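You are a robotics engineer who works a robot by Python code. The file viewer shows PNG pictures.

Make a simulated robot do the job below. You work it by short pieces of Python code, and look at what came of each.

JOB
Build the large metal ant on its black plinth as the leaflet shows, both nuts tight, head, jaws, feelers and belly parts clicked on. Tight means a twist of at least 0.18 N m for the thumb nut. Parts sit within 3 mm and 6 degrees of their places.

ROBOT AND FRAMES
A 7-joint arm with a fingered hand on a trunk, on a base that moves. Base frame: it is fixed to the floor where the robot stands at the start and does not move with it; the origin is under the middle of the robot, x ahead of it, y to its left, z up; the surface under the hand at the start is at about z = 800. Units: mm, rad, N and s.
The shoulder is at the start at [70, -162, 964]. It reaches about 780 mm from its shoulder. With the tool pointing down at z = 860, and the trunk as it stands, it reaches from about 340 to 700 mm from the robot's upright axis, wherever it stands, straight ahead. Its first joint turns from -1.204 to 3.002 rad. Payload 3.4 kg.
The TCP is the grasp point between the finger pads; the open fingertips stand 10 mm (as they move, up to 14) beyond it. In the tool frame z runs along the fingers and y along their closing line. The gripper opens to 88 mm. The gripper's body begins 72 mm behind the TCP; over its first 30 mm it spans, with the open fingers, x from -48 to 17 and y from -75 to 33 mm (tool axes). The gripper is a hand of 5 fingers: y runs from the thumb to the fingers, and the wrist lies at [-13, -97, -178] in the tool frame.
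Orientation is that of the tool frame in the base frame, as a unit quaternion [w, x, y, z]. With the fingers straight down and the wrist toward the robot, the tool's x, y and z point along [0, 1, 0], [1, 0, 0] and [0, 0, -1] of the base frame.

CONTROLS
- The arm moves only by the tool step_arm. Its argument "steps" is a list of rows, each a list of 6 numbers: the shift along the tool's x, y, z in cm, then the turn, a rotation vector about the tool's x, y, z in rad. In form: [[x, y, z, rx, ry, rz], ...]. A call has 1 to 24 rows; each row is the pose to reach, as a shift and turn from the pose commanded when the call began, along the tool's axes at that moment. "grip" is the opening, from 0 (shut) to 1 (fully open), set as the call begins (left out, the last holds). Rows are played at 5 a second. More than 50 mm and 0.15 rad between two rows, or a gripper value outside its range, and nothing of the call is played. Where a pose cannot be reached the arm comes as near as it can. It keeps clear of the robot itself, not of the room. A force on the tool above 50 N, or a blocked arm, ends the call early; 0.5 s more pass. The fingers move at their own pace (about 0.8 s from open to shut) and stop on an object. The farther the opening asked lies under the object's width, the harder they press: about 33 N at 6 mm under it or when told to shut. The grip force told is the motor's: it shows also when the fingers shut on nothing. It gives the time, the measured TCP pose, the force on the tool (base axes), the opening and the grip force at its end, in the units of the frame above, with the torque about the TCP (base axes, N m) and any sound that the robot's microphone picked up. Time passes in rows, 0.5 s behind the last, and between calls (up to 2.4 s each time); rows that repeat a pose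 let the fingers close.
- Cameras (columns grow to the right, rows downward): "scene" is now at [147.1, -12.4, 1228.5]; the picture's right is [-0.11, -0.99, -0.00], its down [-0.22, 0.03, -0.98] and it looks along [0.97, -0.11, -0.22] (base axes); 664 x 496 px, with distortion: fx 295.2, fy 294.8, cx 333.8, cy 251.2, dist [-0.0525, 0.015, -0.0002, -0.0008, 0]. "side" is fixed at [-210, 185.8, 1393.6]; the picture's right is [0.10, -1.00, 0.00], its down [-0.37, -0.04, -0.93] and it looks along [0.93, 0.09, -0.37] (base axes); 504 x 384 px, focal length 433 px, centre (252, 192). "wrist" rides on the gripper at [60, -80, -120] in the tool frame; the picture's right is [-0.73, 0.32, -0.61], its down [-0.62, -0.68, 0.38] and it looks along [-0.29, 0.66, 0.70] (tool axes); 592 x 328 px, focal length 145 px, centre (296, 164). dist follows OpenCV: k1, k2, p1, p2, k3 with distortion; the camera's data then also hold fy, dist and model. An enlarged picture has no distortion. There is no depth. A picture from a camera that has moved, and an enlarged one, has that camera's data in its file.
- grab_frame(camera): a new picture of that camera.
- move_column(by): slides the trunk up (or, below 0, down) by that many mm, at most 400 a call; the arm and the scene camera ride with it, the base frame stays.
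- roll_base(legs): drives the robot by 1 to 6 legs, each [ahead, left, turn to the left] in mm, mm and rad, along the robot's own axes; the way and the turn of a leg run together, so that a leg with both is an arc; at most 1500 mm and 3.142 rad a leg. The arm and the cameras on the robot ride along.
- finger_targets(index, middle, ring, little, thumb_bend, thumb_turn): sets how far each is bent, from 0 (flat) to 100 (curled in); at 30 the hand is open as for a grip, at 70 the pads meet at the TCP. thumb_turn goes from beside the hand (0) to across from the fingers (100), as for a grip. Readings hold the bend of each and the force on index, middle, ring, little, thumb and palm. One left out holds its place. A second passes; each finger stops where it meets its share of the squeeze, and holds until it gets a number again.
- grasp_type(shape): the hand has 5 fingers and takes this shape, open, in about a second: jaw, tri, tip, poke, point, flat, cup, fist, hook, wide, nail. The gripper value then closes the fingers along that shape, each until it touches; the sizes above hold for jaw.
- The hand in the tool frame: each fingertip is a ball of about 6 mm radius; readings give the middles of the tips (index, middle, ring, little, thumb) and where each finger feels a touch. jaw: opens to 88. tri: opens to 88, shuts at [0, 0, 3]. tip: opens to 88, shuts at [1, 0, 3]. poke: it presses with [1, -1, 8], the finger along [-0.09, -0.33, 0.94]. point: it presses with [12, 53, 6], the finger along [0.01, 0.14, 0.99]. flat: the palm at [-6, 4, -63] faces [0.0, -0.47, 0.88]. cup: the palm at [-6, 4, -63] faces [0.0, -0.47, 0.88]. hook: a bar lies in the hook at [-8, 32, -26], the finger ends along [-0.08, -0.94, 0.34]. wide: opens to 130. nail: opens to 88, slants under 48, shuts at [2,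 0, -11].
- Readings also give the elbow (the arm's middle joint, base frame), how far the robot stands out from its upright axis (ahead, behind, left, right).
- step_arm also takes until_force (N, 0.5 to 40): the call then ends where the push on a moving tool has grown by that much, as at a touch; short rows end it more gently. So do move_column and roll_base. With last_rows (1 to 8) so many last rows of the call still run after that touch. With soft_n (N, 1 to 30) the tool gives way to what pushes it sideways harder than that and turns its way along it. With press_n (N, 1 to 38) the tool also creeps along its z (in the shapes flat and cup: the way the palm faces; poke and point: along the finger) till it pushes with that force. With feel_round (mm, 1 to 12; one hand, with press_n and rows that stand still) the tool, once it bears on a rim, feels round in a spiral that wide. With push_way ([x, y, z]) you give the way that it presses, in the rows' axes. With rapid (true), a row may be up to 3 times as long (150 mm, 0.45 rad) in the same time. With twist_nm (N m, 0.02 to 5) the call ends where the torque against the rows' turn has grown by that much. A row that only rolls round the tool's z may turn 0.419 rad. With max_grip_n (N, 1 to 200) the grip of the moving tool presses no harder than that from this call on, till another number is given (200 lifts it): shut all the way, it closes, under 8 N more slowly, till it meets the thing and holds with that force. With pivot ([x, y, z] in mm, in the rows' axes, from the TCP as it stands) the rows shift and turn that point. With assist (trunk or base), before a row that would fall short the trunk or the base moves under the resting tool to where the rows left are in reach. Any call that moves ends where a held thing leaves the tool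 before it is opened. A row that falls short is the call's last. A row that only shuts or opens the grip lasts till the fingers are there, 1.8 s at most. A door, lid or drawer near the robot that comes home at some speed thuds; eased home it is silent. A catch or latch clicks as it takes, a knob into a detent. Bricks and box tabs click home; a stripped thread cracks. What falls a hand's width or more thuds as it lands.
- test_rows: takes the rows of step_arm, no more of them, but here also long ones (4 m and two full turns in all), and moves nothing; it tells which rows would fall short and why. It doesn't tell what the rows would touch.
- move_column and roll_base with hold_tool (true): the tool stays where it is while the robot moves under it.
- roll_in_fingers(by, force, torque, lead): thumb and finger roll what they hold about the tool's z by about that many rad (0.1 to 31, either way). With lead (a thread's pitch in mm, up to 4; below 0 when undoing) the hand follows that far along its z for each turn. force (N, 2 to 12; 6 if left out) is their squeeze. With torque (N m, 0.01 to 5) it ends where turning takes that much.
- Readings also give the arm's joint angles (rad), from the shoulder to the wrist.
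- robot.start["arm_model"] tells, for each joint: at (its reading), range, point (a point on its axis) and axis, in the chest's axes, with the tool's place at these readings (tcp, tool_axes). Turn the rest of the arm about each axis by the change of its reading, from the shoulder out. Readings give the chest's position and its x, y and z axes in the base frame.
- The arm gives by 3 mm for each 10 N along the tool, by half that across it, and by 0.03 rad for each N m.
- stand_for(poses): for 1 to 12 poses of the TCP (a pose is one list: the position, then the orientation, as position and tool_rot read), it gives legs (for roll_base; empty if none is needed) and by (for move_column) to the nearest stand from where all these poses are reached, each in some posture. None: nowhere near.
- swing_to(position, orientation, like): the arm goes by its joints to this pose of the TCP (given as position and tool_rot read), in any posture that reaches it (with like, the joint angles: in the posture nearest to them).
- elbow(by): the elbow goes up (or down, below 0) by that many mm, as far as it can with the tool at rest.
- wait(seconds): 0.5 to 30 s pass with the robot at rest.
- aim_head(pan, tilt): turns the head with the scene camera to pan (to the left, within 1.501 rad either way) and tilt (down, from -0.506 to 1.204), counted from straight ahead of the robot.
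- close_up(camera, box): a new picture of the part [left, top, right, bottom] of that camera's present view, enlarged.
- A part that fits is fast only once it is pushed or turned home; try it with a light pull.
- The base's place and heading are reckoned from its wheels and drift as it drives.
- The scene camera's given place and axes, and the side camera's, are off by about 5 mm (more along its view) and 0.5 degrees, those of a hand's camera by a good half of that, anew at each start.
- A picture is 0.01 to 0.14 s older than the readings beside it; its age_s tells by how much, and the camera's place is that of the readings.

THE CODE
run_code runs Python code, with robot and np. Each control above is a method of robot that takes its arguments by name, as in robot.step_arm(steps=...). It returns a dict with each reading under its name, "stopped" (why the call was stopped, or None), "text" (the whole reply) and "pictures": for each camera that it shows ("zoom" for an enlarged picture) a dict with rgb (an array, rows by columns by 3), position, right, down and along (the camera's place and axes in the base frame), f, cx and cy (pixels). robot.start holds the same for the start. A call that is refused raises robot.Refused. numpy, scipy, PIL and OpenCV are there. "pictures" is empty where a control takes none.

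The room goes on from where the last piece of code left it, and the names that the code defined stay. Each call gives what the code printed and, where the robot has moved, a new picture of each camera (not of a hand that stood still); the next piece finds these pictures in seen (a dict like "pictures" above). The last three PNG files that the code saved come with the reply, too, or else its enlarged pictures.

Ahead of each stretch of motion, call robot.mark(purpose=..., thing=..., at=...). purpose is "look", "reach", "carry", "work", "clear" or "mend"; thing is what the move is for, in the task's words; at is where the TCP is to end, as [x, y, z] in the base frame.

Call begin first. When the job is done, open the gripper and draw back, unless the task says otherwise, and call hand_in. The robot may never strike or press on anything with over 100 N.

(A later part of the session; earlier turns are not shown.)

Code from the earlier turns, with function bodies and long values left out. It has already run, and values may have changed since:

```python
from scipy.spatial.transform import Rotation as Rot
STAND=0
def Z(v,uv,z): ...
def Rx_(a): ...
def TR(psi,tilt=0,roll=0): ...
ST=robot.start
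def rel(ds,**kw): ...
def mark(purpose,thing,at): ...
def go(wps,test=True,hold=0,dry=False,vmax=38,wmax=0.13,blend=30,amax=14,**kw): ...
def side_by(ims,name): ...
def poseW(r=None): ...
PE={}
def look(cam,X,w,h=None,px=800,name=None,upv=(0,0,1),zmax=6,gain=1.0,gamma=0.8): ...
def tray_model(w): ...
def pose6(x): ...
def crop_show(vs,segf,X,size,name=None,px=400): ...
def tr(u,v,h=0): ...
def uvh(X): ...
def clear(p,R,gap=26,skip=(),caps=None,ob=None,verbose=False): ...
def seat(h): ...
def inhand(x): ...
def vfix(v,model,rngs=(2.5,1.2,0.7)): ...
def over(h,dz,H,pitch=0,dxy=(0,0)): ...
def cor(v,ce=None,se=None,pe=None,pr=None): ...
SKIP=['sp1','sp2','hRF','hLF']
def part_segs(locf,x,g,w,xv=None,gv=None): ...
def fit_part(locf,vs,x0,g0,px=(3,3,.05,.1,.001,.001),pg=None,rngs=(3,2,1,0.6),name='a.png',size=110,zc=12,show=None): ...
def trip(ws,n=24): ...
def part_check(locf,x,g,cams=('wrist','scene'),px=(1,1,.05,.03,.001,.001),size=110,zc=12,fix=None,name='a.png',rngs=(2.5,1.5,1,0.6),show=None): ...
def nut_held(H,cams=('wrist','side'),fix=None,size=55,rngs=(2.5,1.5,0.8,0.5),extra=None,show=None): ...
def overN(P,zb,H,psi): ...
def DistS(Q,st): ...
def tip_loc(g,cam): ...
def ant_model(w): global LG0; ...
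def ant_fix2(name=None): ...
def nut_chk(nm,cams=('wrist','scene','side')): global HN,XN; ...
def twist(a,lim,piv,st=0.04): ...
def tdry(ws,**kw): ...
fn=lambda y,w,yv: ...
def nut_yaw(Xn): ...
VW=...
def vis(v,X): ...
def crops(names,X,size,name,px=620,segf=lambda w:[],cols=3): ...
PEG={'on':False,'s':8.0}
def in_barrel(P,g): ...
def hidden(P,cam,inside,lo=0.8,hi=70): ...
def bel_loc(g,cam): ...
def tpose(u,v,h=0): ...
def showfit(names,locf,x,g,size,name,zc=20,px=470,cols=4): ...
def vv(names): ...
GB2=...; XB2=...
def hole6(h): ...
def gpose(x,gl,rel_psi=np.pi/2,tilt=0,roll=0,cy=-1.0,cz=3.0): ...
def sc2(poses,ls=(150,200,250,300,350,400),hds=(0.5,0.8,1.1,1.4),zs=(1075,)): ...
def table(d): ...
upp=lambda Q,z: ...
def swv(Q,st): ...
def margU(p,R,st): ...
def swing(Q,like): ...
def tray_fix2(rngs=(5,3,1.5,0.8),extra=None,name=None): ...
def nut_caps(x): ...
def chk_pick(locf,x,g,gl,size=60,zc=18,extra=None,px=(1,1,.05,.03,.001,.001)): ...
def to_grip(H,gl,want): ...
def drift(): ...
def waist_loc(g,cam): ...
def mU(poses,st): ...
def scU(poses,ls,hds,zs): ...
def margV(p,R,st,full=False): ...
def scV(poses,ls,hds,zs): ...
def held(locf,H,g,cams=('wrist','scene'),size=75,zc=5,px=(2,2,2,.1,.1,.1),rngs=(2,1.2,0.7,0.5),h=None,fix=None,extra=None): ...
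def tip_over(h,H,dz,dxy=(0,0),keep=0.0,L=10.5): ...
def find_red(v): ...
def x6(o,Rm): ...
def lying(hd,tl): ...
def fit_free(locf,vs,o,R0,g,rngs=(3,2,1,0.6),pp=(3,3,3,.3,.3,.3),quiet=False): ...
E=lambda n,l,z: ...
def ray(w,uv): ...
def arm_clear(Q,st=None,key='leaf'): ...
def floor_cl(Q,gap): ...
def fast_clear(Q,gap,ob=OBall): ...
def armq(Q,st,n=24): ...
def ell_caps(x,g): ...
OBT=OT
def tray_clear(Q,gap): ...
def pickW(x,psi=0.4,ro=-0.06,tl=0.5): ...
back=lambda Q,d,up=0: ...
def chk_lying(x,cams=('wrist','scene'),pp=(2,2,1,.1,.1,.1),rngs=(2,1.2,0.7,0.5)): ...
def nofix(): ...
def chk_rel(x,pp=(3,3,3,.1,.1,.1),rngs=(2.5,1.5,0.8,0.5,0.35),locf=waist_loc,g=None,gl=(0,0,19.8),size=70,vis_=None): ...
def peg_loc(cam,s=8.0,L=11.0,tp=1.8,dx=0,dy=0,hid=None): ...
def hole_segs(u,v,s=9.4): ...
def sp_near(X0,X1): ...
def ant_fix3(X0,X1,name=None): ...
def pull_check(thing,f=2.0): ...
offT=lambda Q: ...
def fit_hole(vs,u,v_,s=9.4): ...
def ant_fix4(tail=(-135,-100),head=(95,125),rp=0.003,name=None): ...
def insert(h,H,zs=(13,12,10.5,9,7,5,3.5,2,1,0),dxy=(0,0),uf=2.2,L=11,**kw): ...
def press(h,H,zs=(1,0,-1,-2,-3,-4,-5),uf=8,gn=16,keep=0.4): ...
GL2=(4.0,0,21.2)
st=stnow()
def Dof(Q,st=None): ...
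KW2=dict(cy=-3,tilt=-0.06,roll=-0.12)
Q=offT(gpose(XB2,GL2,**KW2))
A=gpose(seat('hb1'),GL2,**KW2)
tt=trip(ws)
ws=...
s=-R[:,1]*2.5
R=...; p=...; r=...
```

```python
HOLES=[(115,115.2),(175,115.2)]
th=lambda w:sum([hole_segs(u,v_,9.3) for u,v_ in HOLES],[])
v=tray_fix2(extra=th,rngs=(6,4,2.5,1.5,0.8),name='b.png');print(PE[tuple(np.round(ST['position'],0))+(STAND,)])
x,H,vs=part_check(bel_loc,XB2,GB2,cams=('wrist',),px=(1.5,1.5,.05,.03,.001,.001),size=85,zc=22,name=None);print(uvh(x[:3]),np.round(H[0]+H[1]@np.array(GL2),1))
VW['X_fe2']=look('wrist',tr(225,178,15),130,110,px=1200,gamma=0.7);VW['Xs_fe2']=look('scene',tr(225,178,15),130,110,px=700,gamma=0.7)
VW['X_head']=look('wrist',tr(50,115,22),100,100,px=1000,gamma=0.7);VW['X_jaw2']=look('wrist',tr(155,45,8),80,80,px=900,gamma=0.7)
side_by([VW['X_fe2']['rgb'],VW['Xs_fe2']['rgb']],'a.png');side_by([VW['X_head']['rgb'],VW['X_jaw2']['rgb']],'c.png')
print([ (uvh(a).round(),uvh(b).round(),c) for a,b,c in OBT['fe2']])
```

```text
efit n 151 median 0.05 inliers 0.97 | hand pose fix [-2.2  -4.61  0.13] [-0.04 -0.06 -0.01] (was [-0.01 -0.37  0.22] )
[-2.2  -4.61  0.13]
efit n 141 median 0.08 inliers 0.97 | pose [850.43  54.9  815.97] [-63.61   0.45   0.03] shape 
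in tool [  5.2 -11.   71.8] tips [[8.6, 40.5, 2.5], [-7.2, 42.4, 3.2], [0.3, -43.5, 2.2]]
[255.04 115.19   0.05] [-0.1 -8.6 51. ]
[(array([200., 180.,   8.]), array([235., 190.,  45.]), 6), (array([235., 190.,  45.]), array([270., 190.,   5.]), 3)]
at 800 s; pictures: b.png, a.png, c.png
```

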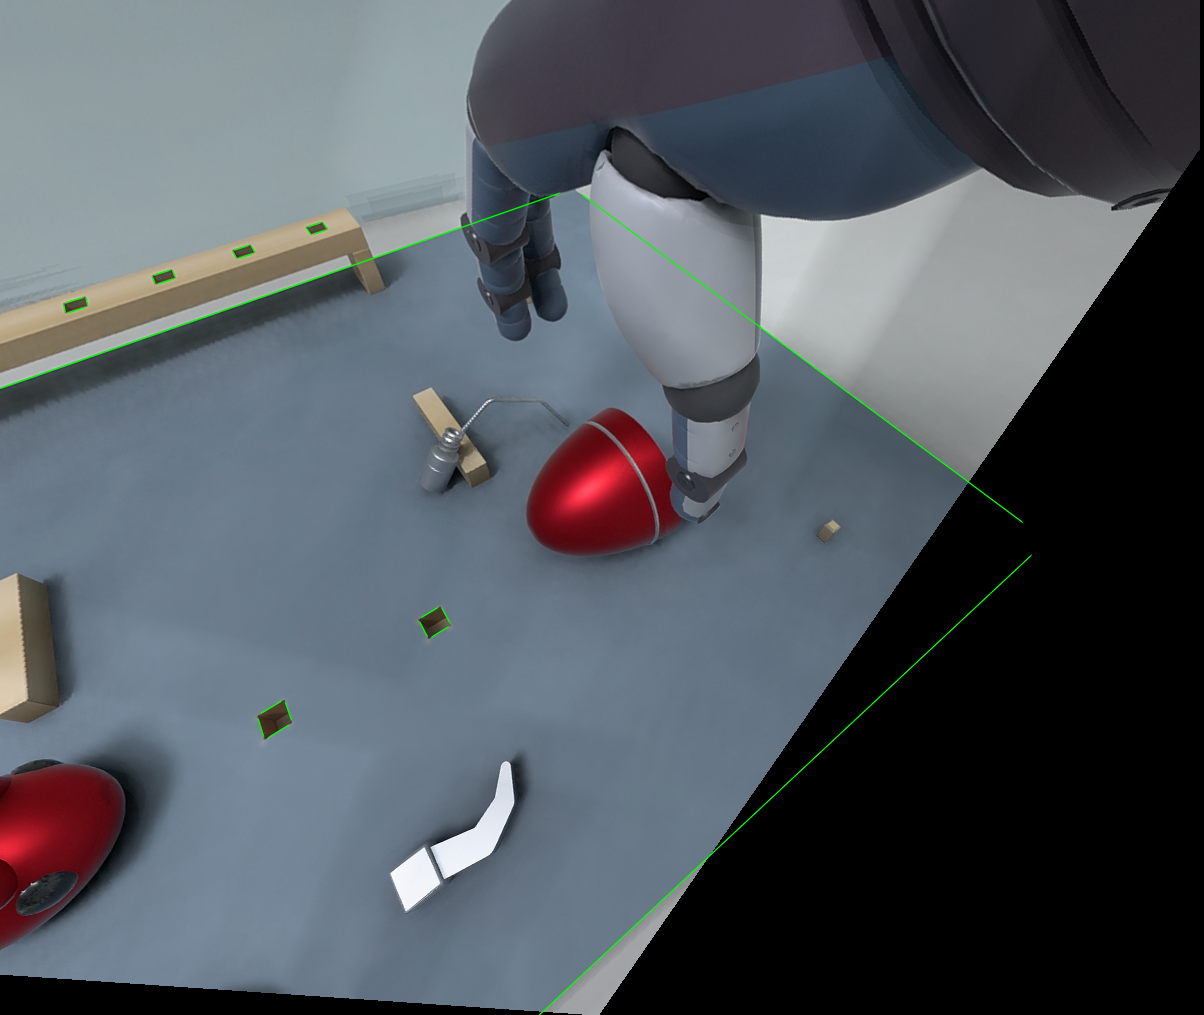

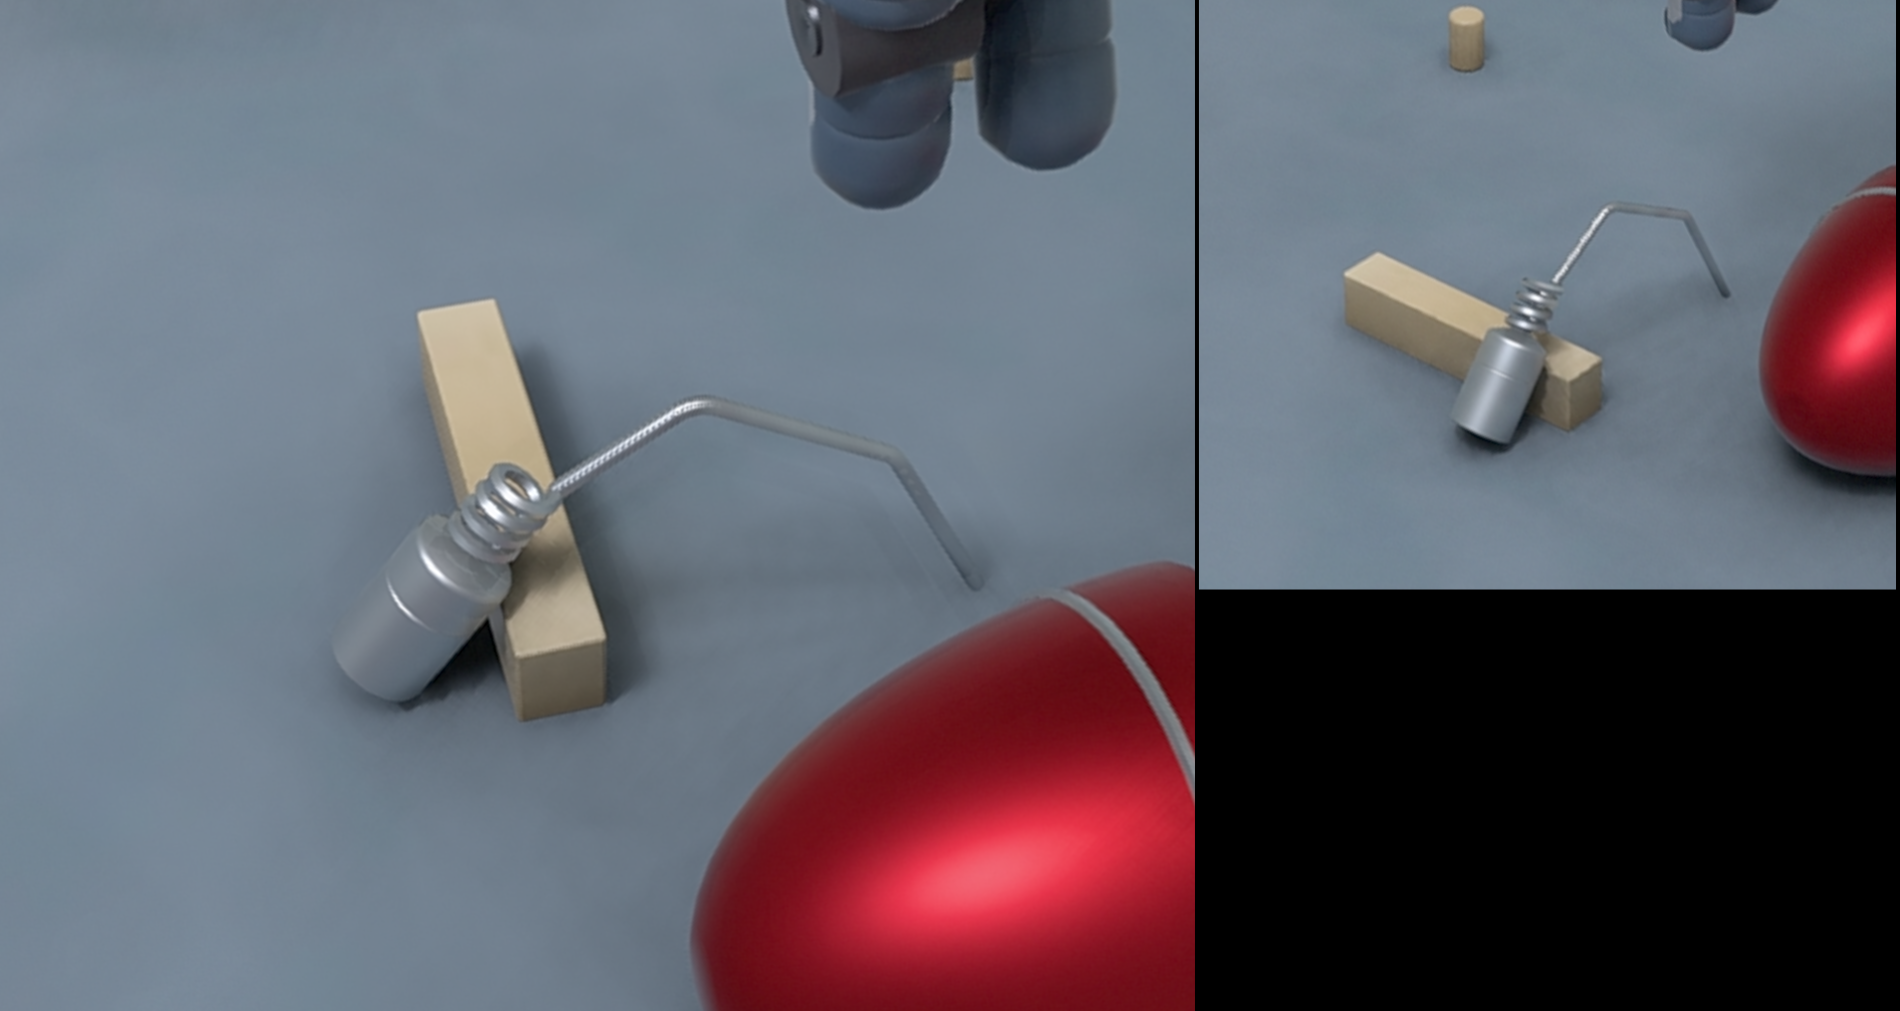

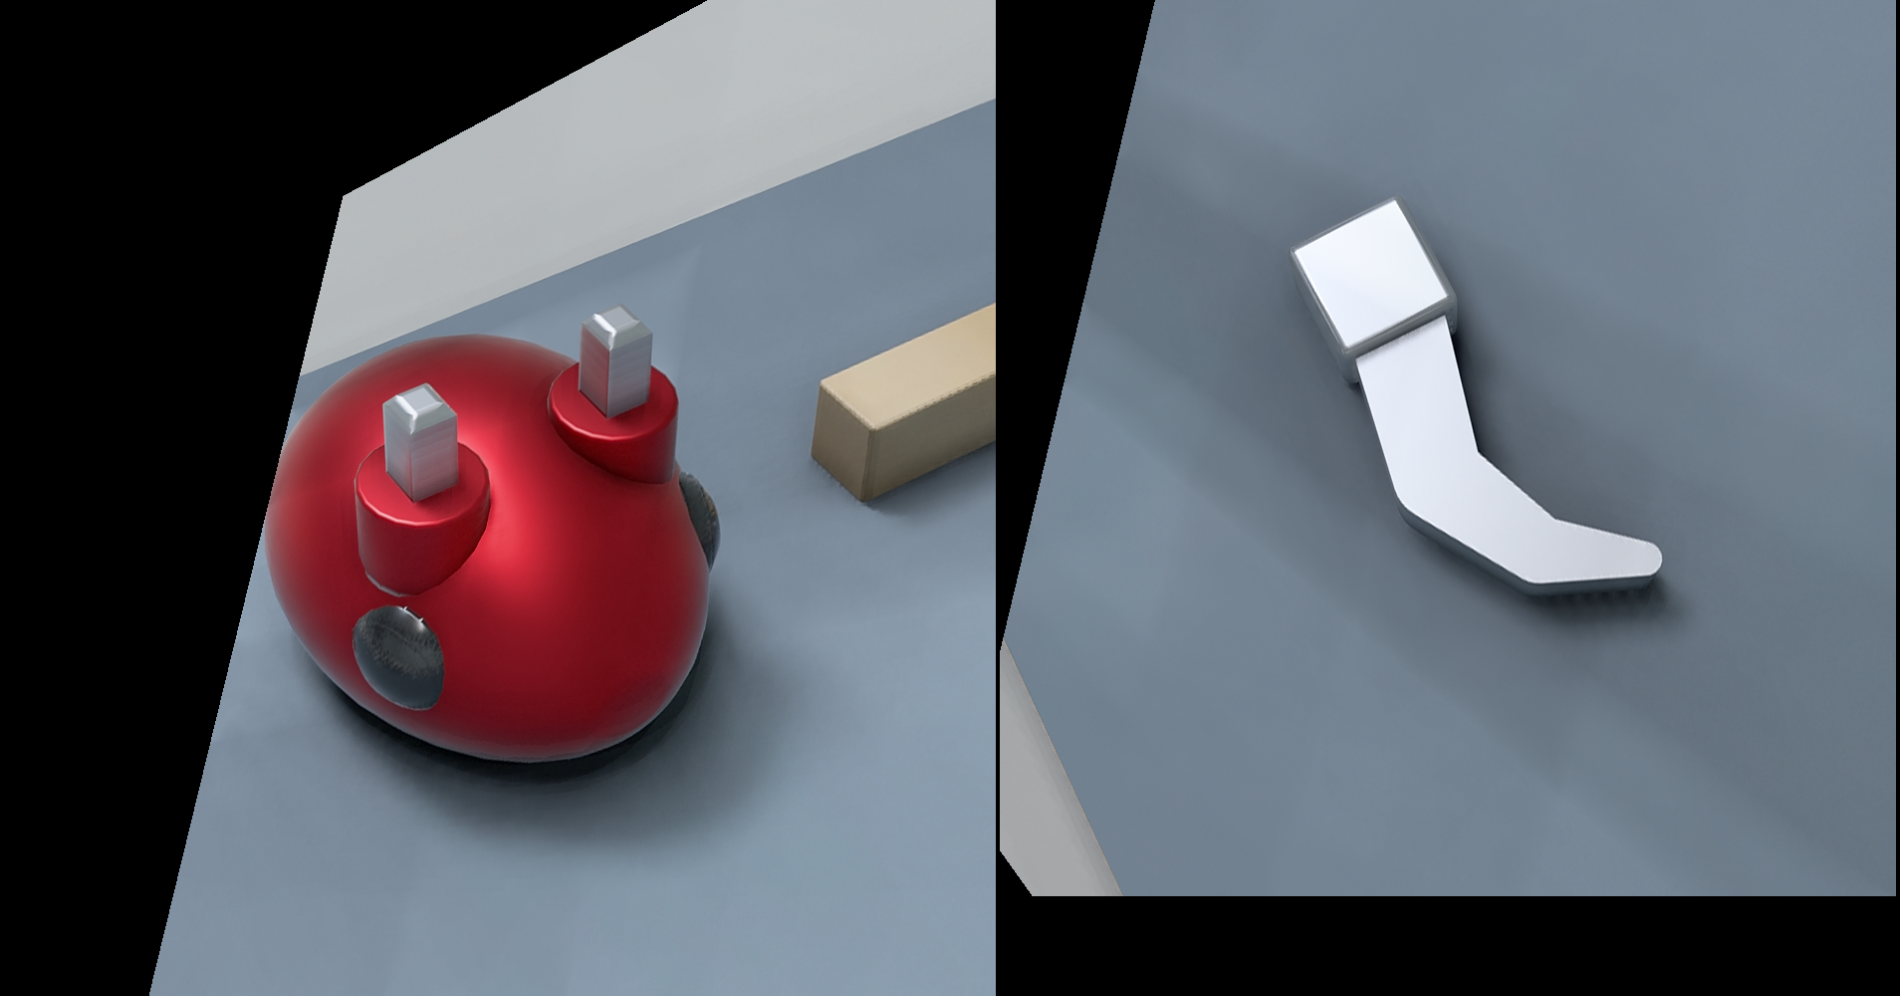

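```python
k_=1908/1900;v=VW['X_fe2']
tipw=Z(v,np.array([976,584])*k_,816.9);base=Z(v,np.array([400,703])*k_,815.9);print(uvh(tipw),uvh(base))
dv=(tipw-base)*[1,1,0];dv/=np.linalg.norm(dv);nrm=np.cross(dv,[0,0,1])
def onplane(v,uv,P0,n_):
    w=cor(v);a=Z(v,uv,800)-w['position'];return w['position']+a*((P0-w['position'])@n_)/(a@n_)
W2=[onplane(v,np.array(uv)*k_,tipw,nrm) for uv in [(550,497),(705,403),(897,455),(976,584)]]
print([uvh(a).round(1) for a in W2])
OBT['fe2']=[(base+[0,0,4],W2[0],7.5)]+[(W2[i],W2[i+1],1.2) for i in range(3)]
XB2=x.copy();Q=gpose(XB2,GL2,**KW2)
for g_ in (76,80,84): print(g_,[clear(*upp(Q,z),gap=g_,ob=OBT,skip=('bel1','bel2'),verbose=True) for z in (0,15)])
```

```text
[270.5  168.33   0.99] [203.25 168.38  -0.01]
[array([220.8, 168.4,  28.6]), array([236.8, 168.4,  38.1]), array([258.3, 168.3,  25.3]), array([270.5, 168.3,   1. ])]
76 [[(2.8, 'fe2'), (9.0, 'floor'), (35.5, 'bars')], [(8.1, 'fe2'), (24.0, 'floor'), (43.4, 'bars')]]
80 [[(1.2, 'fe2'), (8.7, 'floor'), (35.3, 'bars')], [(6.7, 'fe2'), (23.7, 'floor'), (43.3, 'bars')]]
84 [[(-0.6, 'fe2'), (8.5, 'floor'), (35.1, 'bars')], [(5.5, 'fe2'), (23.5, 'floor'), (43.2, 'bars')]]
at 800 s; pictures: none, as the robot has not moved
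```

```python
Q=gpose(XB2,GL2,**dict(KW2,cy=-1));print([clear(*upp(Q,z),gap=74,ob=OBT,skip=('bel1','bel2'),verbose=True) for z in (0,10,20)])
mark('reach','pointed belly part',Q[0])
r=go([back(Q,25),Q],grip=63/88,vmax=16,blend=8,until_force=3)
x,H=chk_pick(bel_loc,XB2,GB2,GL2,size=85,zc=22,extra=th)
```

```text
[[(4.4, 'fe2'), (8.8, 'floor'), (36.0, 'bars')], [(8.5, 'fe2'), (18.8, 'floor'), (40.8, 'bars')], [(12.9, 'fe2'), (28.8, 'floor'), (47.0, 'bars')]]
stopped: no | time_s=803.1 force=[0.8, 0.4, -0.1] gripper_width=61.6 finger forces=[0.0, 0.1, 0.1, 0.0, 0.1, 0.0] joint angles=[1.62, 2.45, -1.86, 0.71, 2.41, -0.86, -1.12] elbow [ 523.  -42. 1051.]
   at [854.57  54.59 841.72] off [1.82 2.98 1.49] deg [ 0.3  -0.2  -0.01]
efit n 142 median 0.05 inliers 0.94 | hand pose fix [-0.96 -3.68 -0.62] [-0.06 -0.01 -0.02] (was [ 1.12  0.54 -0.08] )
efit n 113 median 0.12 inliers 0.98 | pose [850.49  55.07 816.02] [-63.12   0.44   0.03] shape 
in tool [ 6.7 -2.9 24.6] tips [[6.6, 37.5, 2.9], [-6.8, 37.3, 2.7], [0.4, -38.4, 1.7]]
grip point in tool [ 1.3 -0.3  3.9] [254.91 115.32   0.1 ]
at 803 s; pictures: scene, wrist, side, a.png
```

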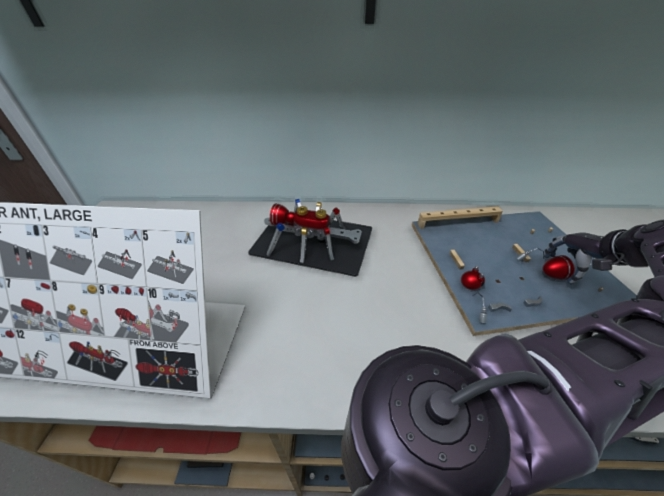

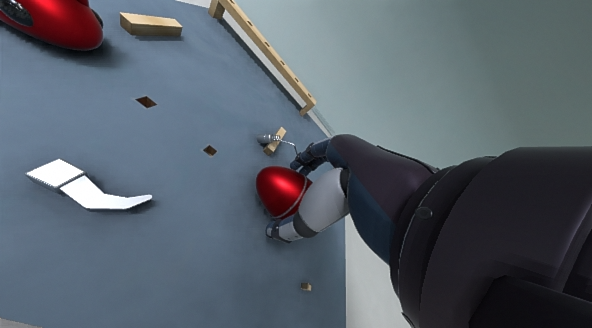

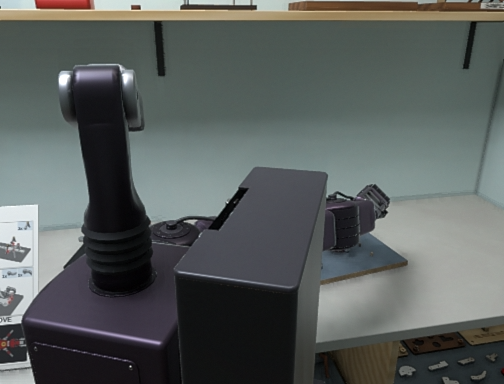

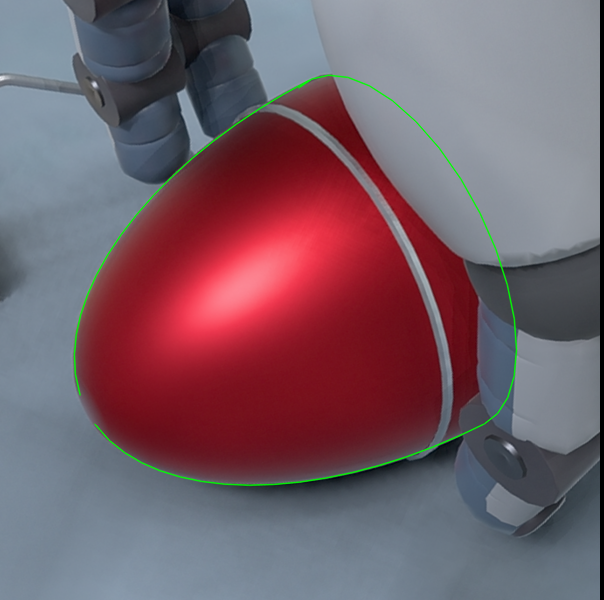

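```python
XB2=x.copy();d=to_grip(H,GL2,(0.2,-2.3,2.6));print(d)
r=rel([d*.6,d,d,d,d],grip=0,max_grip_n=10);print(r['fingertips'])
if min(r['finger forces'][4],r['finger forces'][0]+r['finger forces'][1])<7: r=rel([[0,0,0]]*2,grip=0,max_grip_n=10);print(r['fingertips'])
x,H=chk_pick(bel_loc,XB2,GB2,GL2,size=85,zc=22,px=(1.5,1.5,1,.05,.05,.02),extra=th)
```

```text
[ 1.49  1.89 -1.12]
stopped: no | time_s=804.5 force=[-0.1, 0.5, 0.1] gripper_width=47.5 finger forces=[3.8, 4.2, 0.0, 0.0, 7.8, 0.0] joint angles=[1.63, 2.44, -1.86, 0.7, 2.4, -0.86, -1.13] elbow [ 529.  -36. 1053.]
   > mean force: [-0.13, 0.11, 0.19]
   > touch: [[5.9, 22.7, 4.2], [-7.6, 25.1, 3.7], -, -, [-0.1, -28.3, 2.1]]
   at [856.78  55.44 838.11]
[[6.9, 27.1, 2.6], [-7.0, 28.4, 3.6], [-21.0, -5.6, -48.1], [-29.9, -7.2, -54.3], [0.0, -32.6, 2.8]]
efit n 150 median 0.06 inliers 0.92 | hand pose fix [-1.5  -3.41 -0.25] [ 0.01 -0.02 -0.01] (was [ 0.65  0.4  -0.39] )
efit n 97 median 0.08 inliers 0.97 | pose [850.51  53.58 816.64] [-64.88  -1.7    0.25] shape 
in tool [ 4.9 -5.6 20.8] tips [[6.9, 27.1, 2.6], [-7.0, 28.4, 3.6], [0.0, -32.6, 2.8]]
grip point in tool [ 0.4 -3.1 -0.1] [256.25 114.68   0.73]
at 804 s; pictures: scene, wrist, side, a.png
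```

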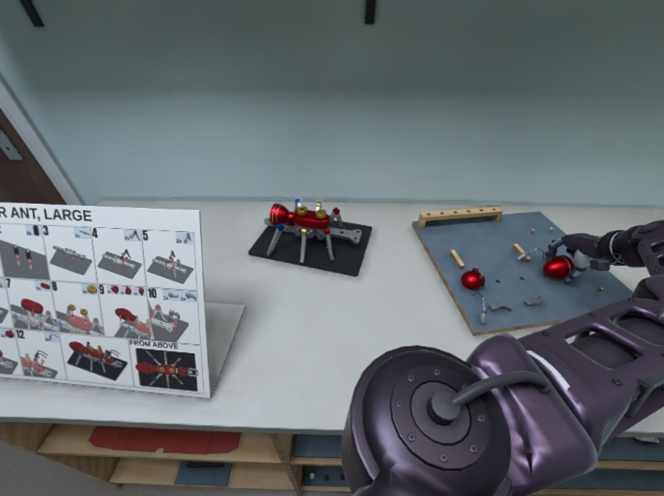

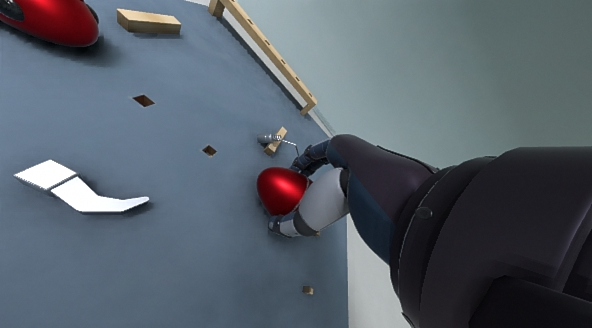

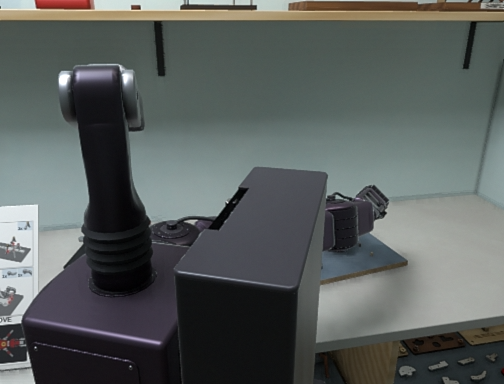

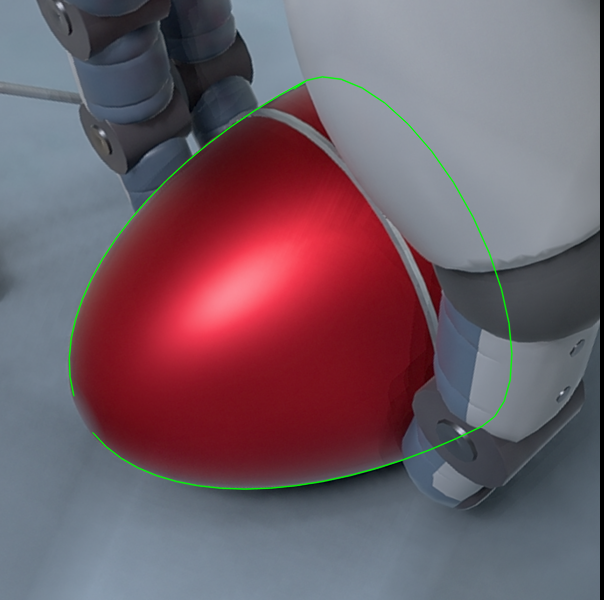

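```python
H1=H;mark('carry','pointed belly part',over('hb1',0,H1)[0])
r=rel([[0,0,z] for z in (2,6,13,20,25,25)]);print(r['fingertips'])
PEG['on']=True
tray_fix2(extra=th)
x,H,vs=held(bel_loc,H1,GB2,cams=('wrist',),size=85,zc=15,px=(2,2,2,.1,.1,.01),extra=lambda w:[])
print(np.round(H[0],1),np.round(H1[0],1),np.degrees(Rot.from_matrix(H1[1].T@H[1]).as_rotvec()))
v=look('scene',tr(190,120,5),400,300,px=1700,gamma=0.7)
print(vfix(v,lambda w:tray_model(w)+th(w),rngs=(8,5,2.5,1.2,0.7)))
crop_show([v],lambda w:th(w)+hole_segs(255,115.2)+part_segs(bel_loc,x,GB2,w),tr(240,125,25),130,'b.png',px=1100)
```

```text
stopped: no | time_s=805.9 force=[-1.4, 0.3, -0.7] gripper_width=46.7 finger forces=[3.8, 5.0, 0.1, 0.1, 9.3, 0.0] joint angles=[1.56, 2.45, -1.82, 0.72, 2.4, -0.88, -1.09] elbow [ 524.  -42. 1066.]
   > touch: [[6.0, 22.9, 3.9], [-8.2, 24.6, 4.2], -, -, [-0.9, -28.0, 0.5]]
   at [857.31  54.69 864.09]
[[7.5, 25.7, 2.6], [-7.0, 28.4, 3.6], [-21.4, -4.6, -53.5], [-29.7, -6.5, -58.6], [0.0, -32.6, 2.8]]
efit n 148 median 0.06 inliers 0.94 | hand pose fix [-2.24 -4.05 -0.62] [0.04 0.01 0.  ] (was [ 0.26 -0.37 -0.01] )
view fixes []
efit n 107 median 0.07 inliers 0.99 | pose [850.76  52.2  841.66] [-65.2   -2.67   0.24] shape 
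[ 4.3 -5.8 21. ] [ 4.9 -5.6 20.8] [ 0.   -0.93 -0.31]
[-0.25  3.14]
at 806 s; pictures: scene, wrist, side, a.png, b.png
```

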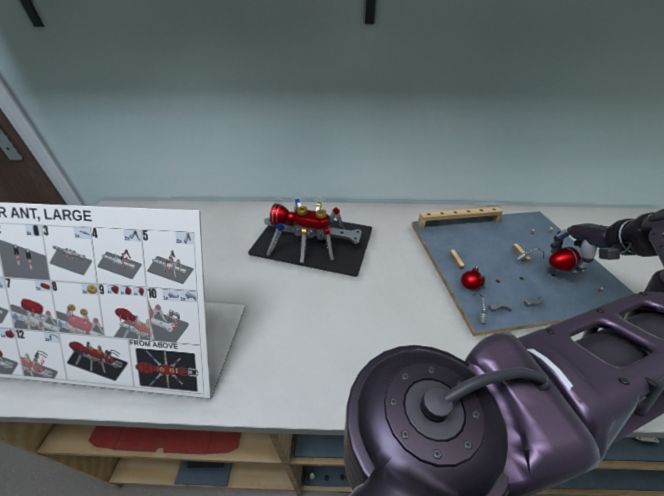

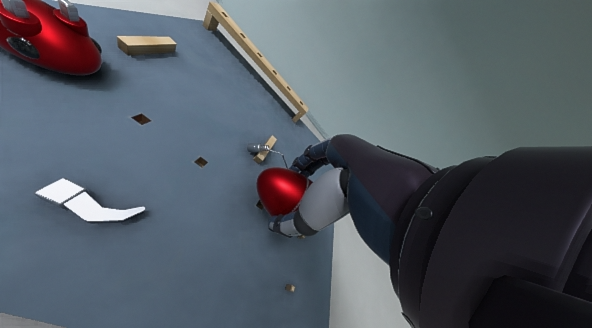

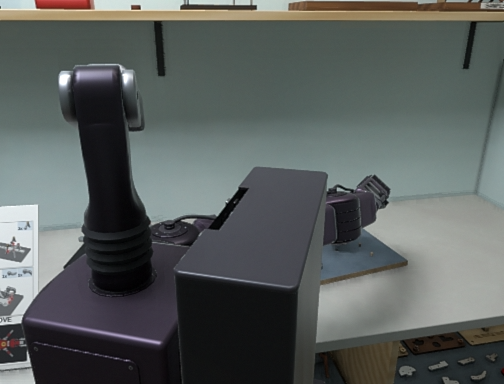

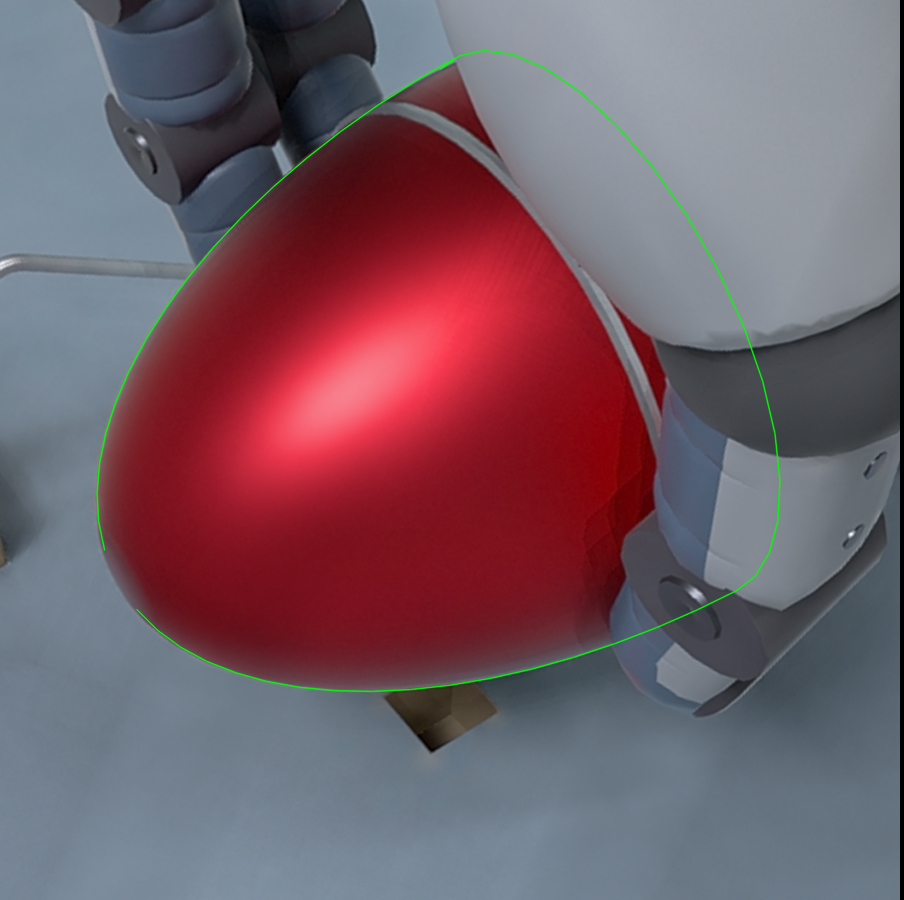

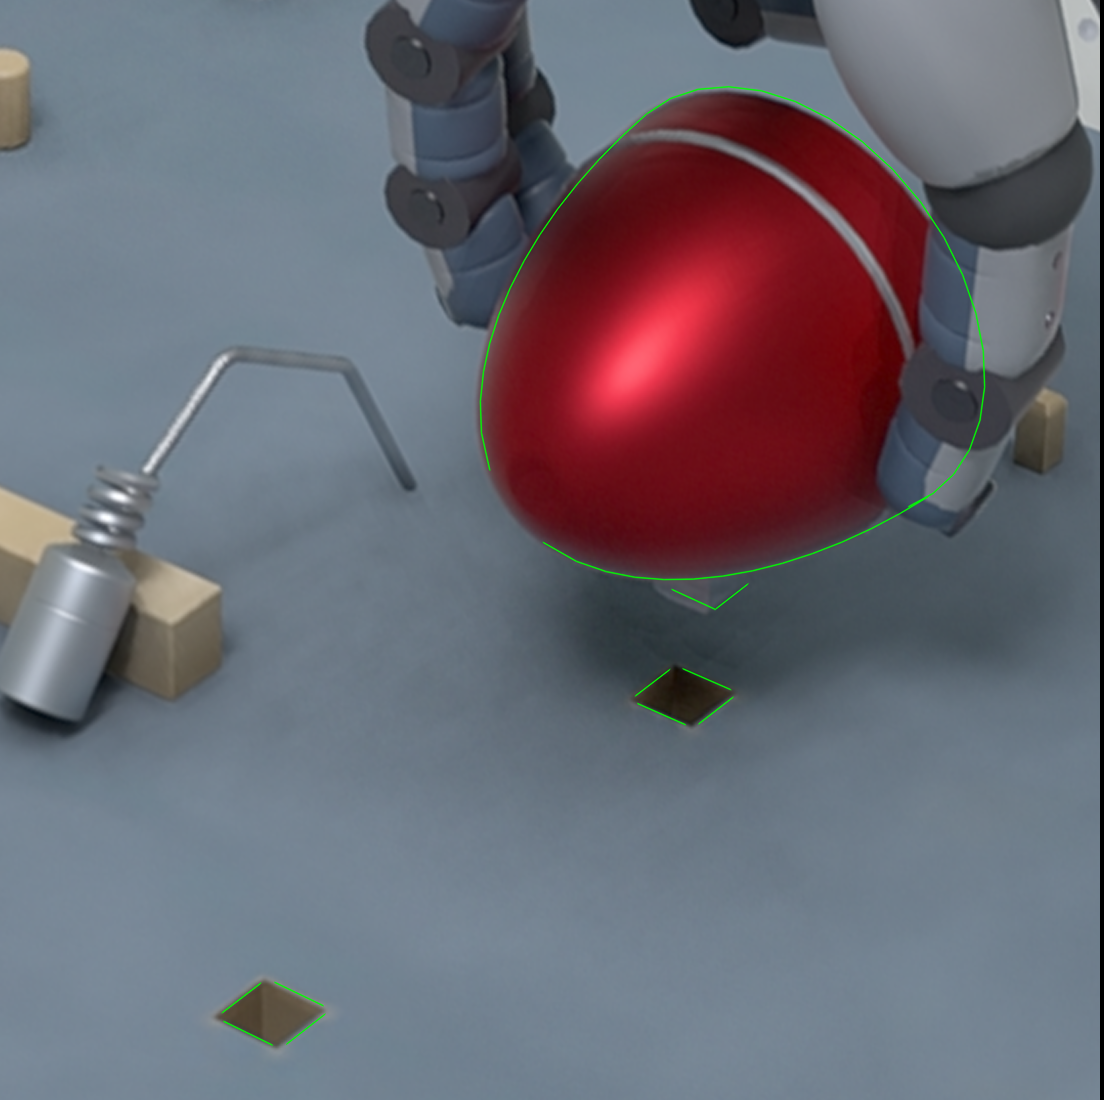

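```python
HOLES.append((255,115.2))
def bel2_loc(g,cam):
    sg,m=bel_loc(g[:7],cam);x0,x1,xc,a,R_,hc=g[:6];xr,wr,dr=g[7:10];gs=np.array(g[:6],float)+[.25,-.25,0,-.3,-.3,0]
    tt=np.linspace(-0.5,np.pi+0.5,31);rr=R_*np.sqrt(1-((xr-xc)/a)**2)+dr;C=np.column_stack([tt*0+xr,rr*np.cos(tt),hc+rr*np.sin(tt)]);T=np.column_stack([tt*0,-np.sin(tt),np.cos(tt)])
    V=cam-C;V/=np.linalg.norm(V,axis=1)[:,None];N=np.cross(T,V);N/=np.linalg.norm(N,axis=1)[:,None]
    nn=(C-[xc,0,hc])/[a*a,R_*R_,R_*R_];nn/=np.linalg.norm(nn,axis=1)[:,None];ok=(nn*V).sum(1)>0.3
    o=[];mk=[]
    for s in (1,-1):
        P=C+s*wr*N;o+=list(zip(P[:-1],P[1:]));mk+=list(ok[:-1]&ok[1:])
    return np.vstack([sg,np.array(o)]),np.concatenate([m,mk])
PEG['on']=False
G2=np.concatenate([GB2,[1.5,0.6,0.0]])
print([k for k in VW if 'bel' in k or k.startswith('R_')])
VW['Y_sc']=v
showfit(['R_bel2','X_fe2','S_bel','K_bel'],bel2_loc,XB2,G2,80,'a.png')
```

```text
['K_bel', 'R_bel2', 'S_bel']
at 806 s; pictures: a.png
```

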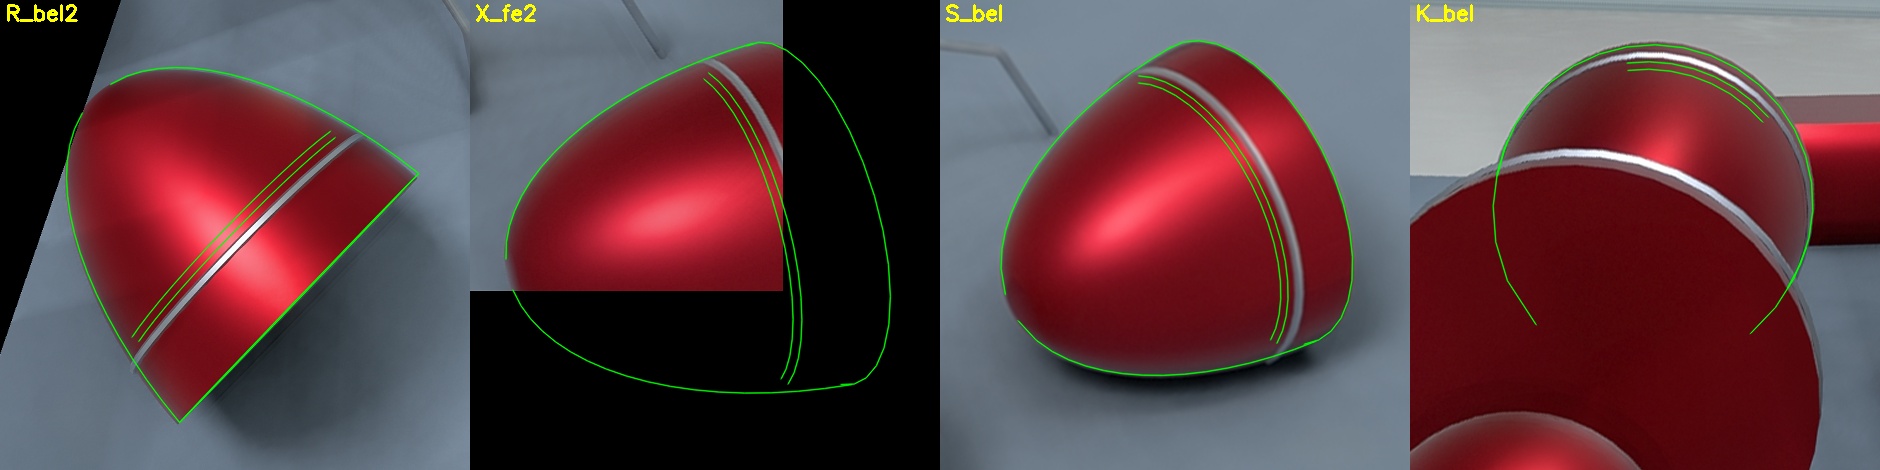

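```python
G2=np.concatenate([GB2,[4.6,0.6,0.0]])
x_,G2n=fit_part(bel2_loc,vv(['R_bel2','X_fe2','S_bel']),XB2,G2,px=(.3,.3,.05,.01,.005,.001),pg=[1e-4]*7+[1,.2,.3],rngs=(1.0,0.7,0.5,0.35),name=None)
G2=G2n;showfit(['R_bel2','X_fe2','S_bel','K_bel'],bel2_loc,x_,G2,80,'b.png')
PEG['on']=True
x,H,vs=held(bel2_loc,H,G2,cams=('wrist',),size=85,zc=15,px=(2,2,2,.1,.1,.01),rngs=(1.5,1,0.6,0.4),extra=lambda w:[])
xs,_=fit_part(bel2_loc,[VW['Y_sc']],x,G2,px=(2,2,2,.003,.003,.003),rngs=(1.5,1,0.6,0.4),name=None)
v=VW['Y_sc'];o_,R_=pose6(xs);Xp=o_+R_@[0,0,-8]
ims=[]
for ro in (0,1.5,3):
    Rn=R_@Rx_(np.radians(ro));on=o_+R_@[0,0,21.85]-Rn@[0,0,21.85];xx=x6(on,Rn)
    im=crop_show([v],lambda w:part_segs(bel2_loc,xx,G2,w),Xp,22,px=600);ims.append(np.clip((im.astype(float)-50)*3,0,255).astype(np.uint8))
side_by(ims,'c.png')
```

```text
efit n 582 median 0.07 inliers 1.00 | pose [850.09  55.04 815.99] [-63.57   0.64   0.03] shape [-33.53  14.85  23.37  56.96  28.39  21.85   0.     4.3    0.     0.97]
view fixes []
efit n 186 median 0.08 inliers 1.00 | pose [851.02  51.96 841.46] [-65.7   -3.39   0.18] shape 
efit n 125 median 0.18 inliers 0.97 | pose [852.95  51.21 840.36] [-65.52  -3.2    0.15] shape
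at 806 s; pictures: b.png, a.png, c.png
```

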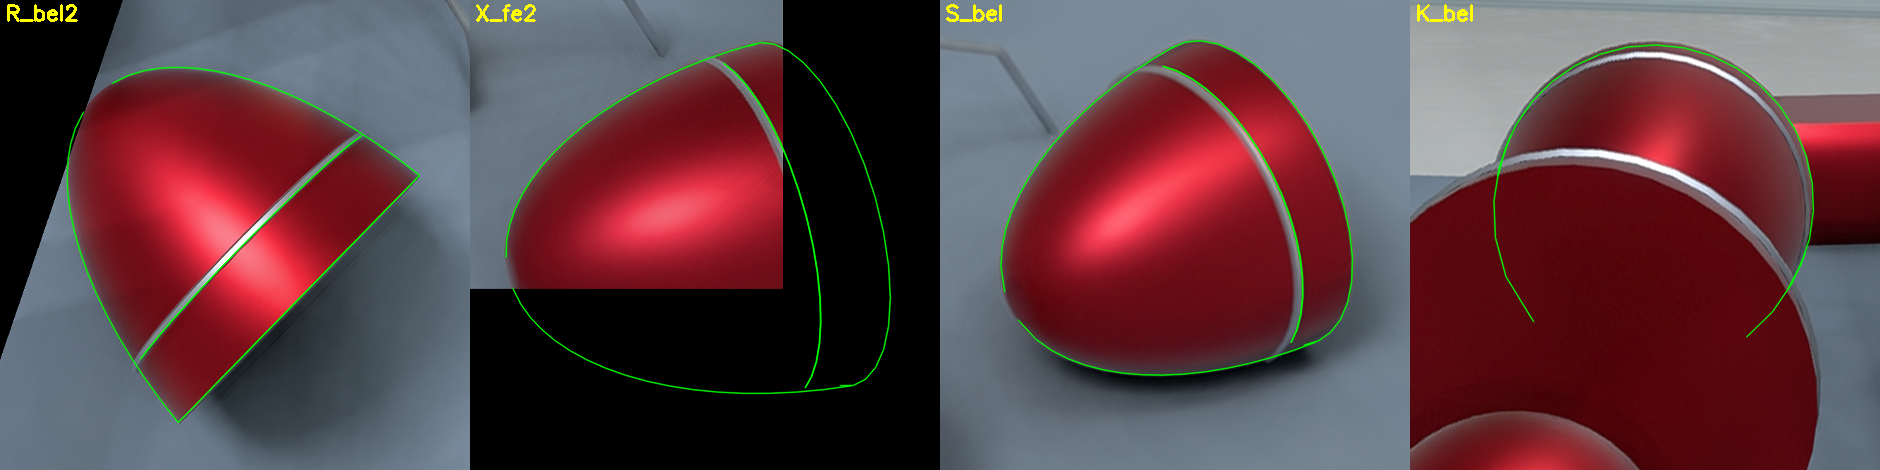

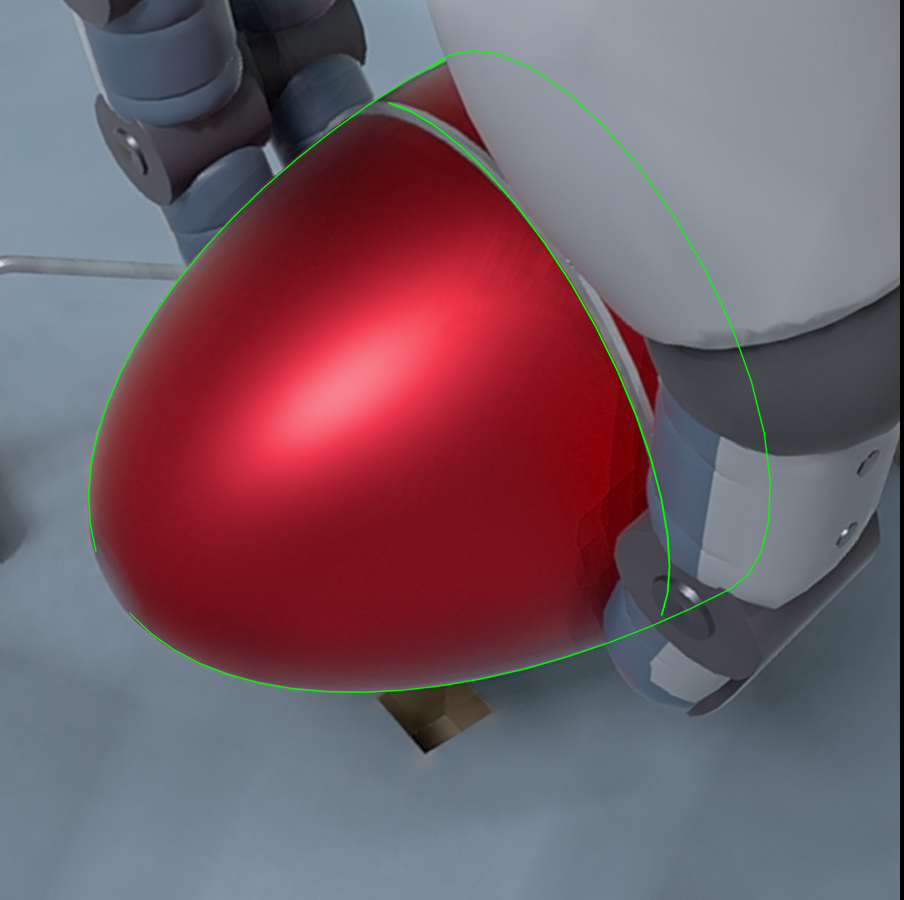

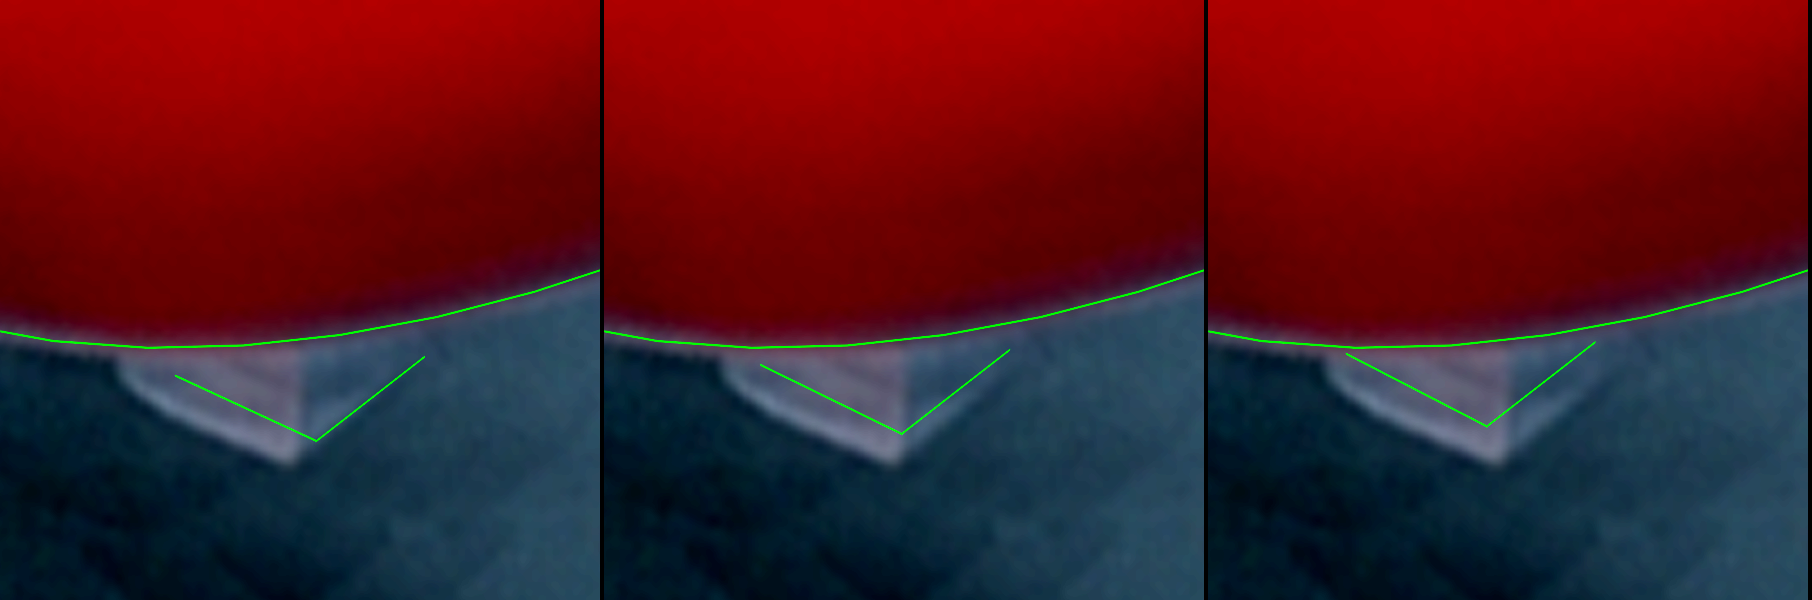

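```python
PEG['on']=False
G2=np.concatenate([GB2,[4.0,0.65,0.15]])
x_,G2=fit_part(bel2_loc,vv(['R_bel2','X_fe2','S_bel']),XB2,G2,px=(.3,.3,.05,.01,.005,.001),pg=[1e-4]*7+[.5,.05,.15],rngs=(0.5,0.4,0.3),name=None)
showfit(['R_bel2','X_fe2','S_bel'],bel2_loc,x_,G2,80,'b.png',px=620,cols=3)
PEG['on']=True
def scan_fit(locf,vs,x0,g,starts,pp,rngs=(1,0.6,0.4),piv=(0,0,21.85)):
    o_,R_=pose6(x0);out=[]
    for dd in starts:
        Rn=R_@Rot.from_rotvec(np.radians(dd[3:])).as_matrix();on=o_+R_@np.array(piv)-Rn@np.array(piv)+R_@np.array(dd[:3],float)
        xx,sc=fit_free(locf,vs,on,Rn,g,rngs=rngs,pp=pp,quiet=True);out.append((sc,xx));print(dd,np.round(sc,3),np.round(xx[:3],2),np.round(np.degrees(xx[3:]),2))
    return max(out,key=lambda t:t[0])[1]
x=scan_fit(bel2_loc,vs,x,G2,[(0,0,0,0,p_,0) for p_ in (-1,0,1,2,3,4)],(1.5,1.5,1.5,.002,.05,.05))
H=inhand(x);crop_show(vs,lambda w:part_segs(bel2_loc,x,G2,w),x[:3]+[0,0,15],85,'a.png',px=900)
```

```text
efit n 563 median 0.09 inliers 1.00 | pose [850.08  55.05 815.97] [-63.58   0.66   0.03] shape [-33.53  14.85  23.37  56.96  28.39  21.85  -0.     3.96   0.65   0.33]
(0, 0, 0, 0, -1, 0) 134 [850.73  51.65 841.95] [-66.26  -3.88   0.22]
(0, 0, 0, 0, 0, 0) 132 [850.7   51.63 841.98] [-66.31  -3.9    0.22]
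(0, 0, 0, 0, 1, 0) 132 [850.71  51.65 841.96] [-66.29  -3.88   0.21]
(0, 0, 0, 0, 2, 0) 161 [850.42  52.95 841.61] [-63.51  -0.72   0.14]
(0, 0, 0, 0, 3, 0) 161 [850.43  52.96 841.61] [-63.5   -0.71   0.16]
(0, 0, 0, 0, 4, 0) 161 [850.44  52.97 841.6 ] [-63.5   -0.69   0.18]
at 806 s; pictures: b.png, a.png
```

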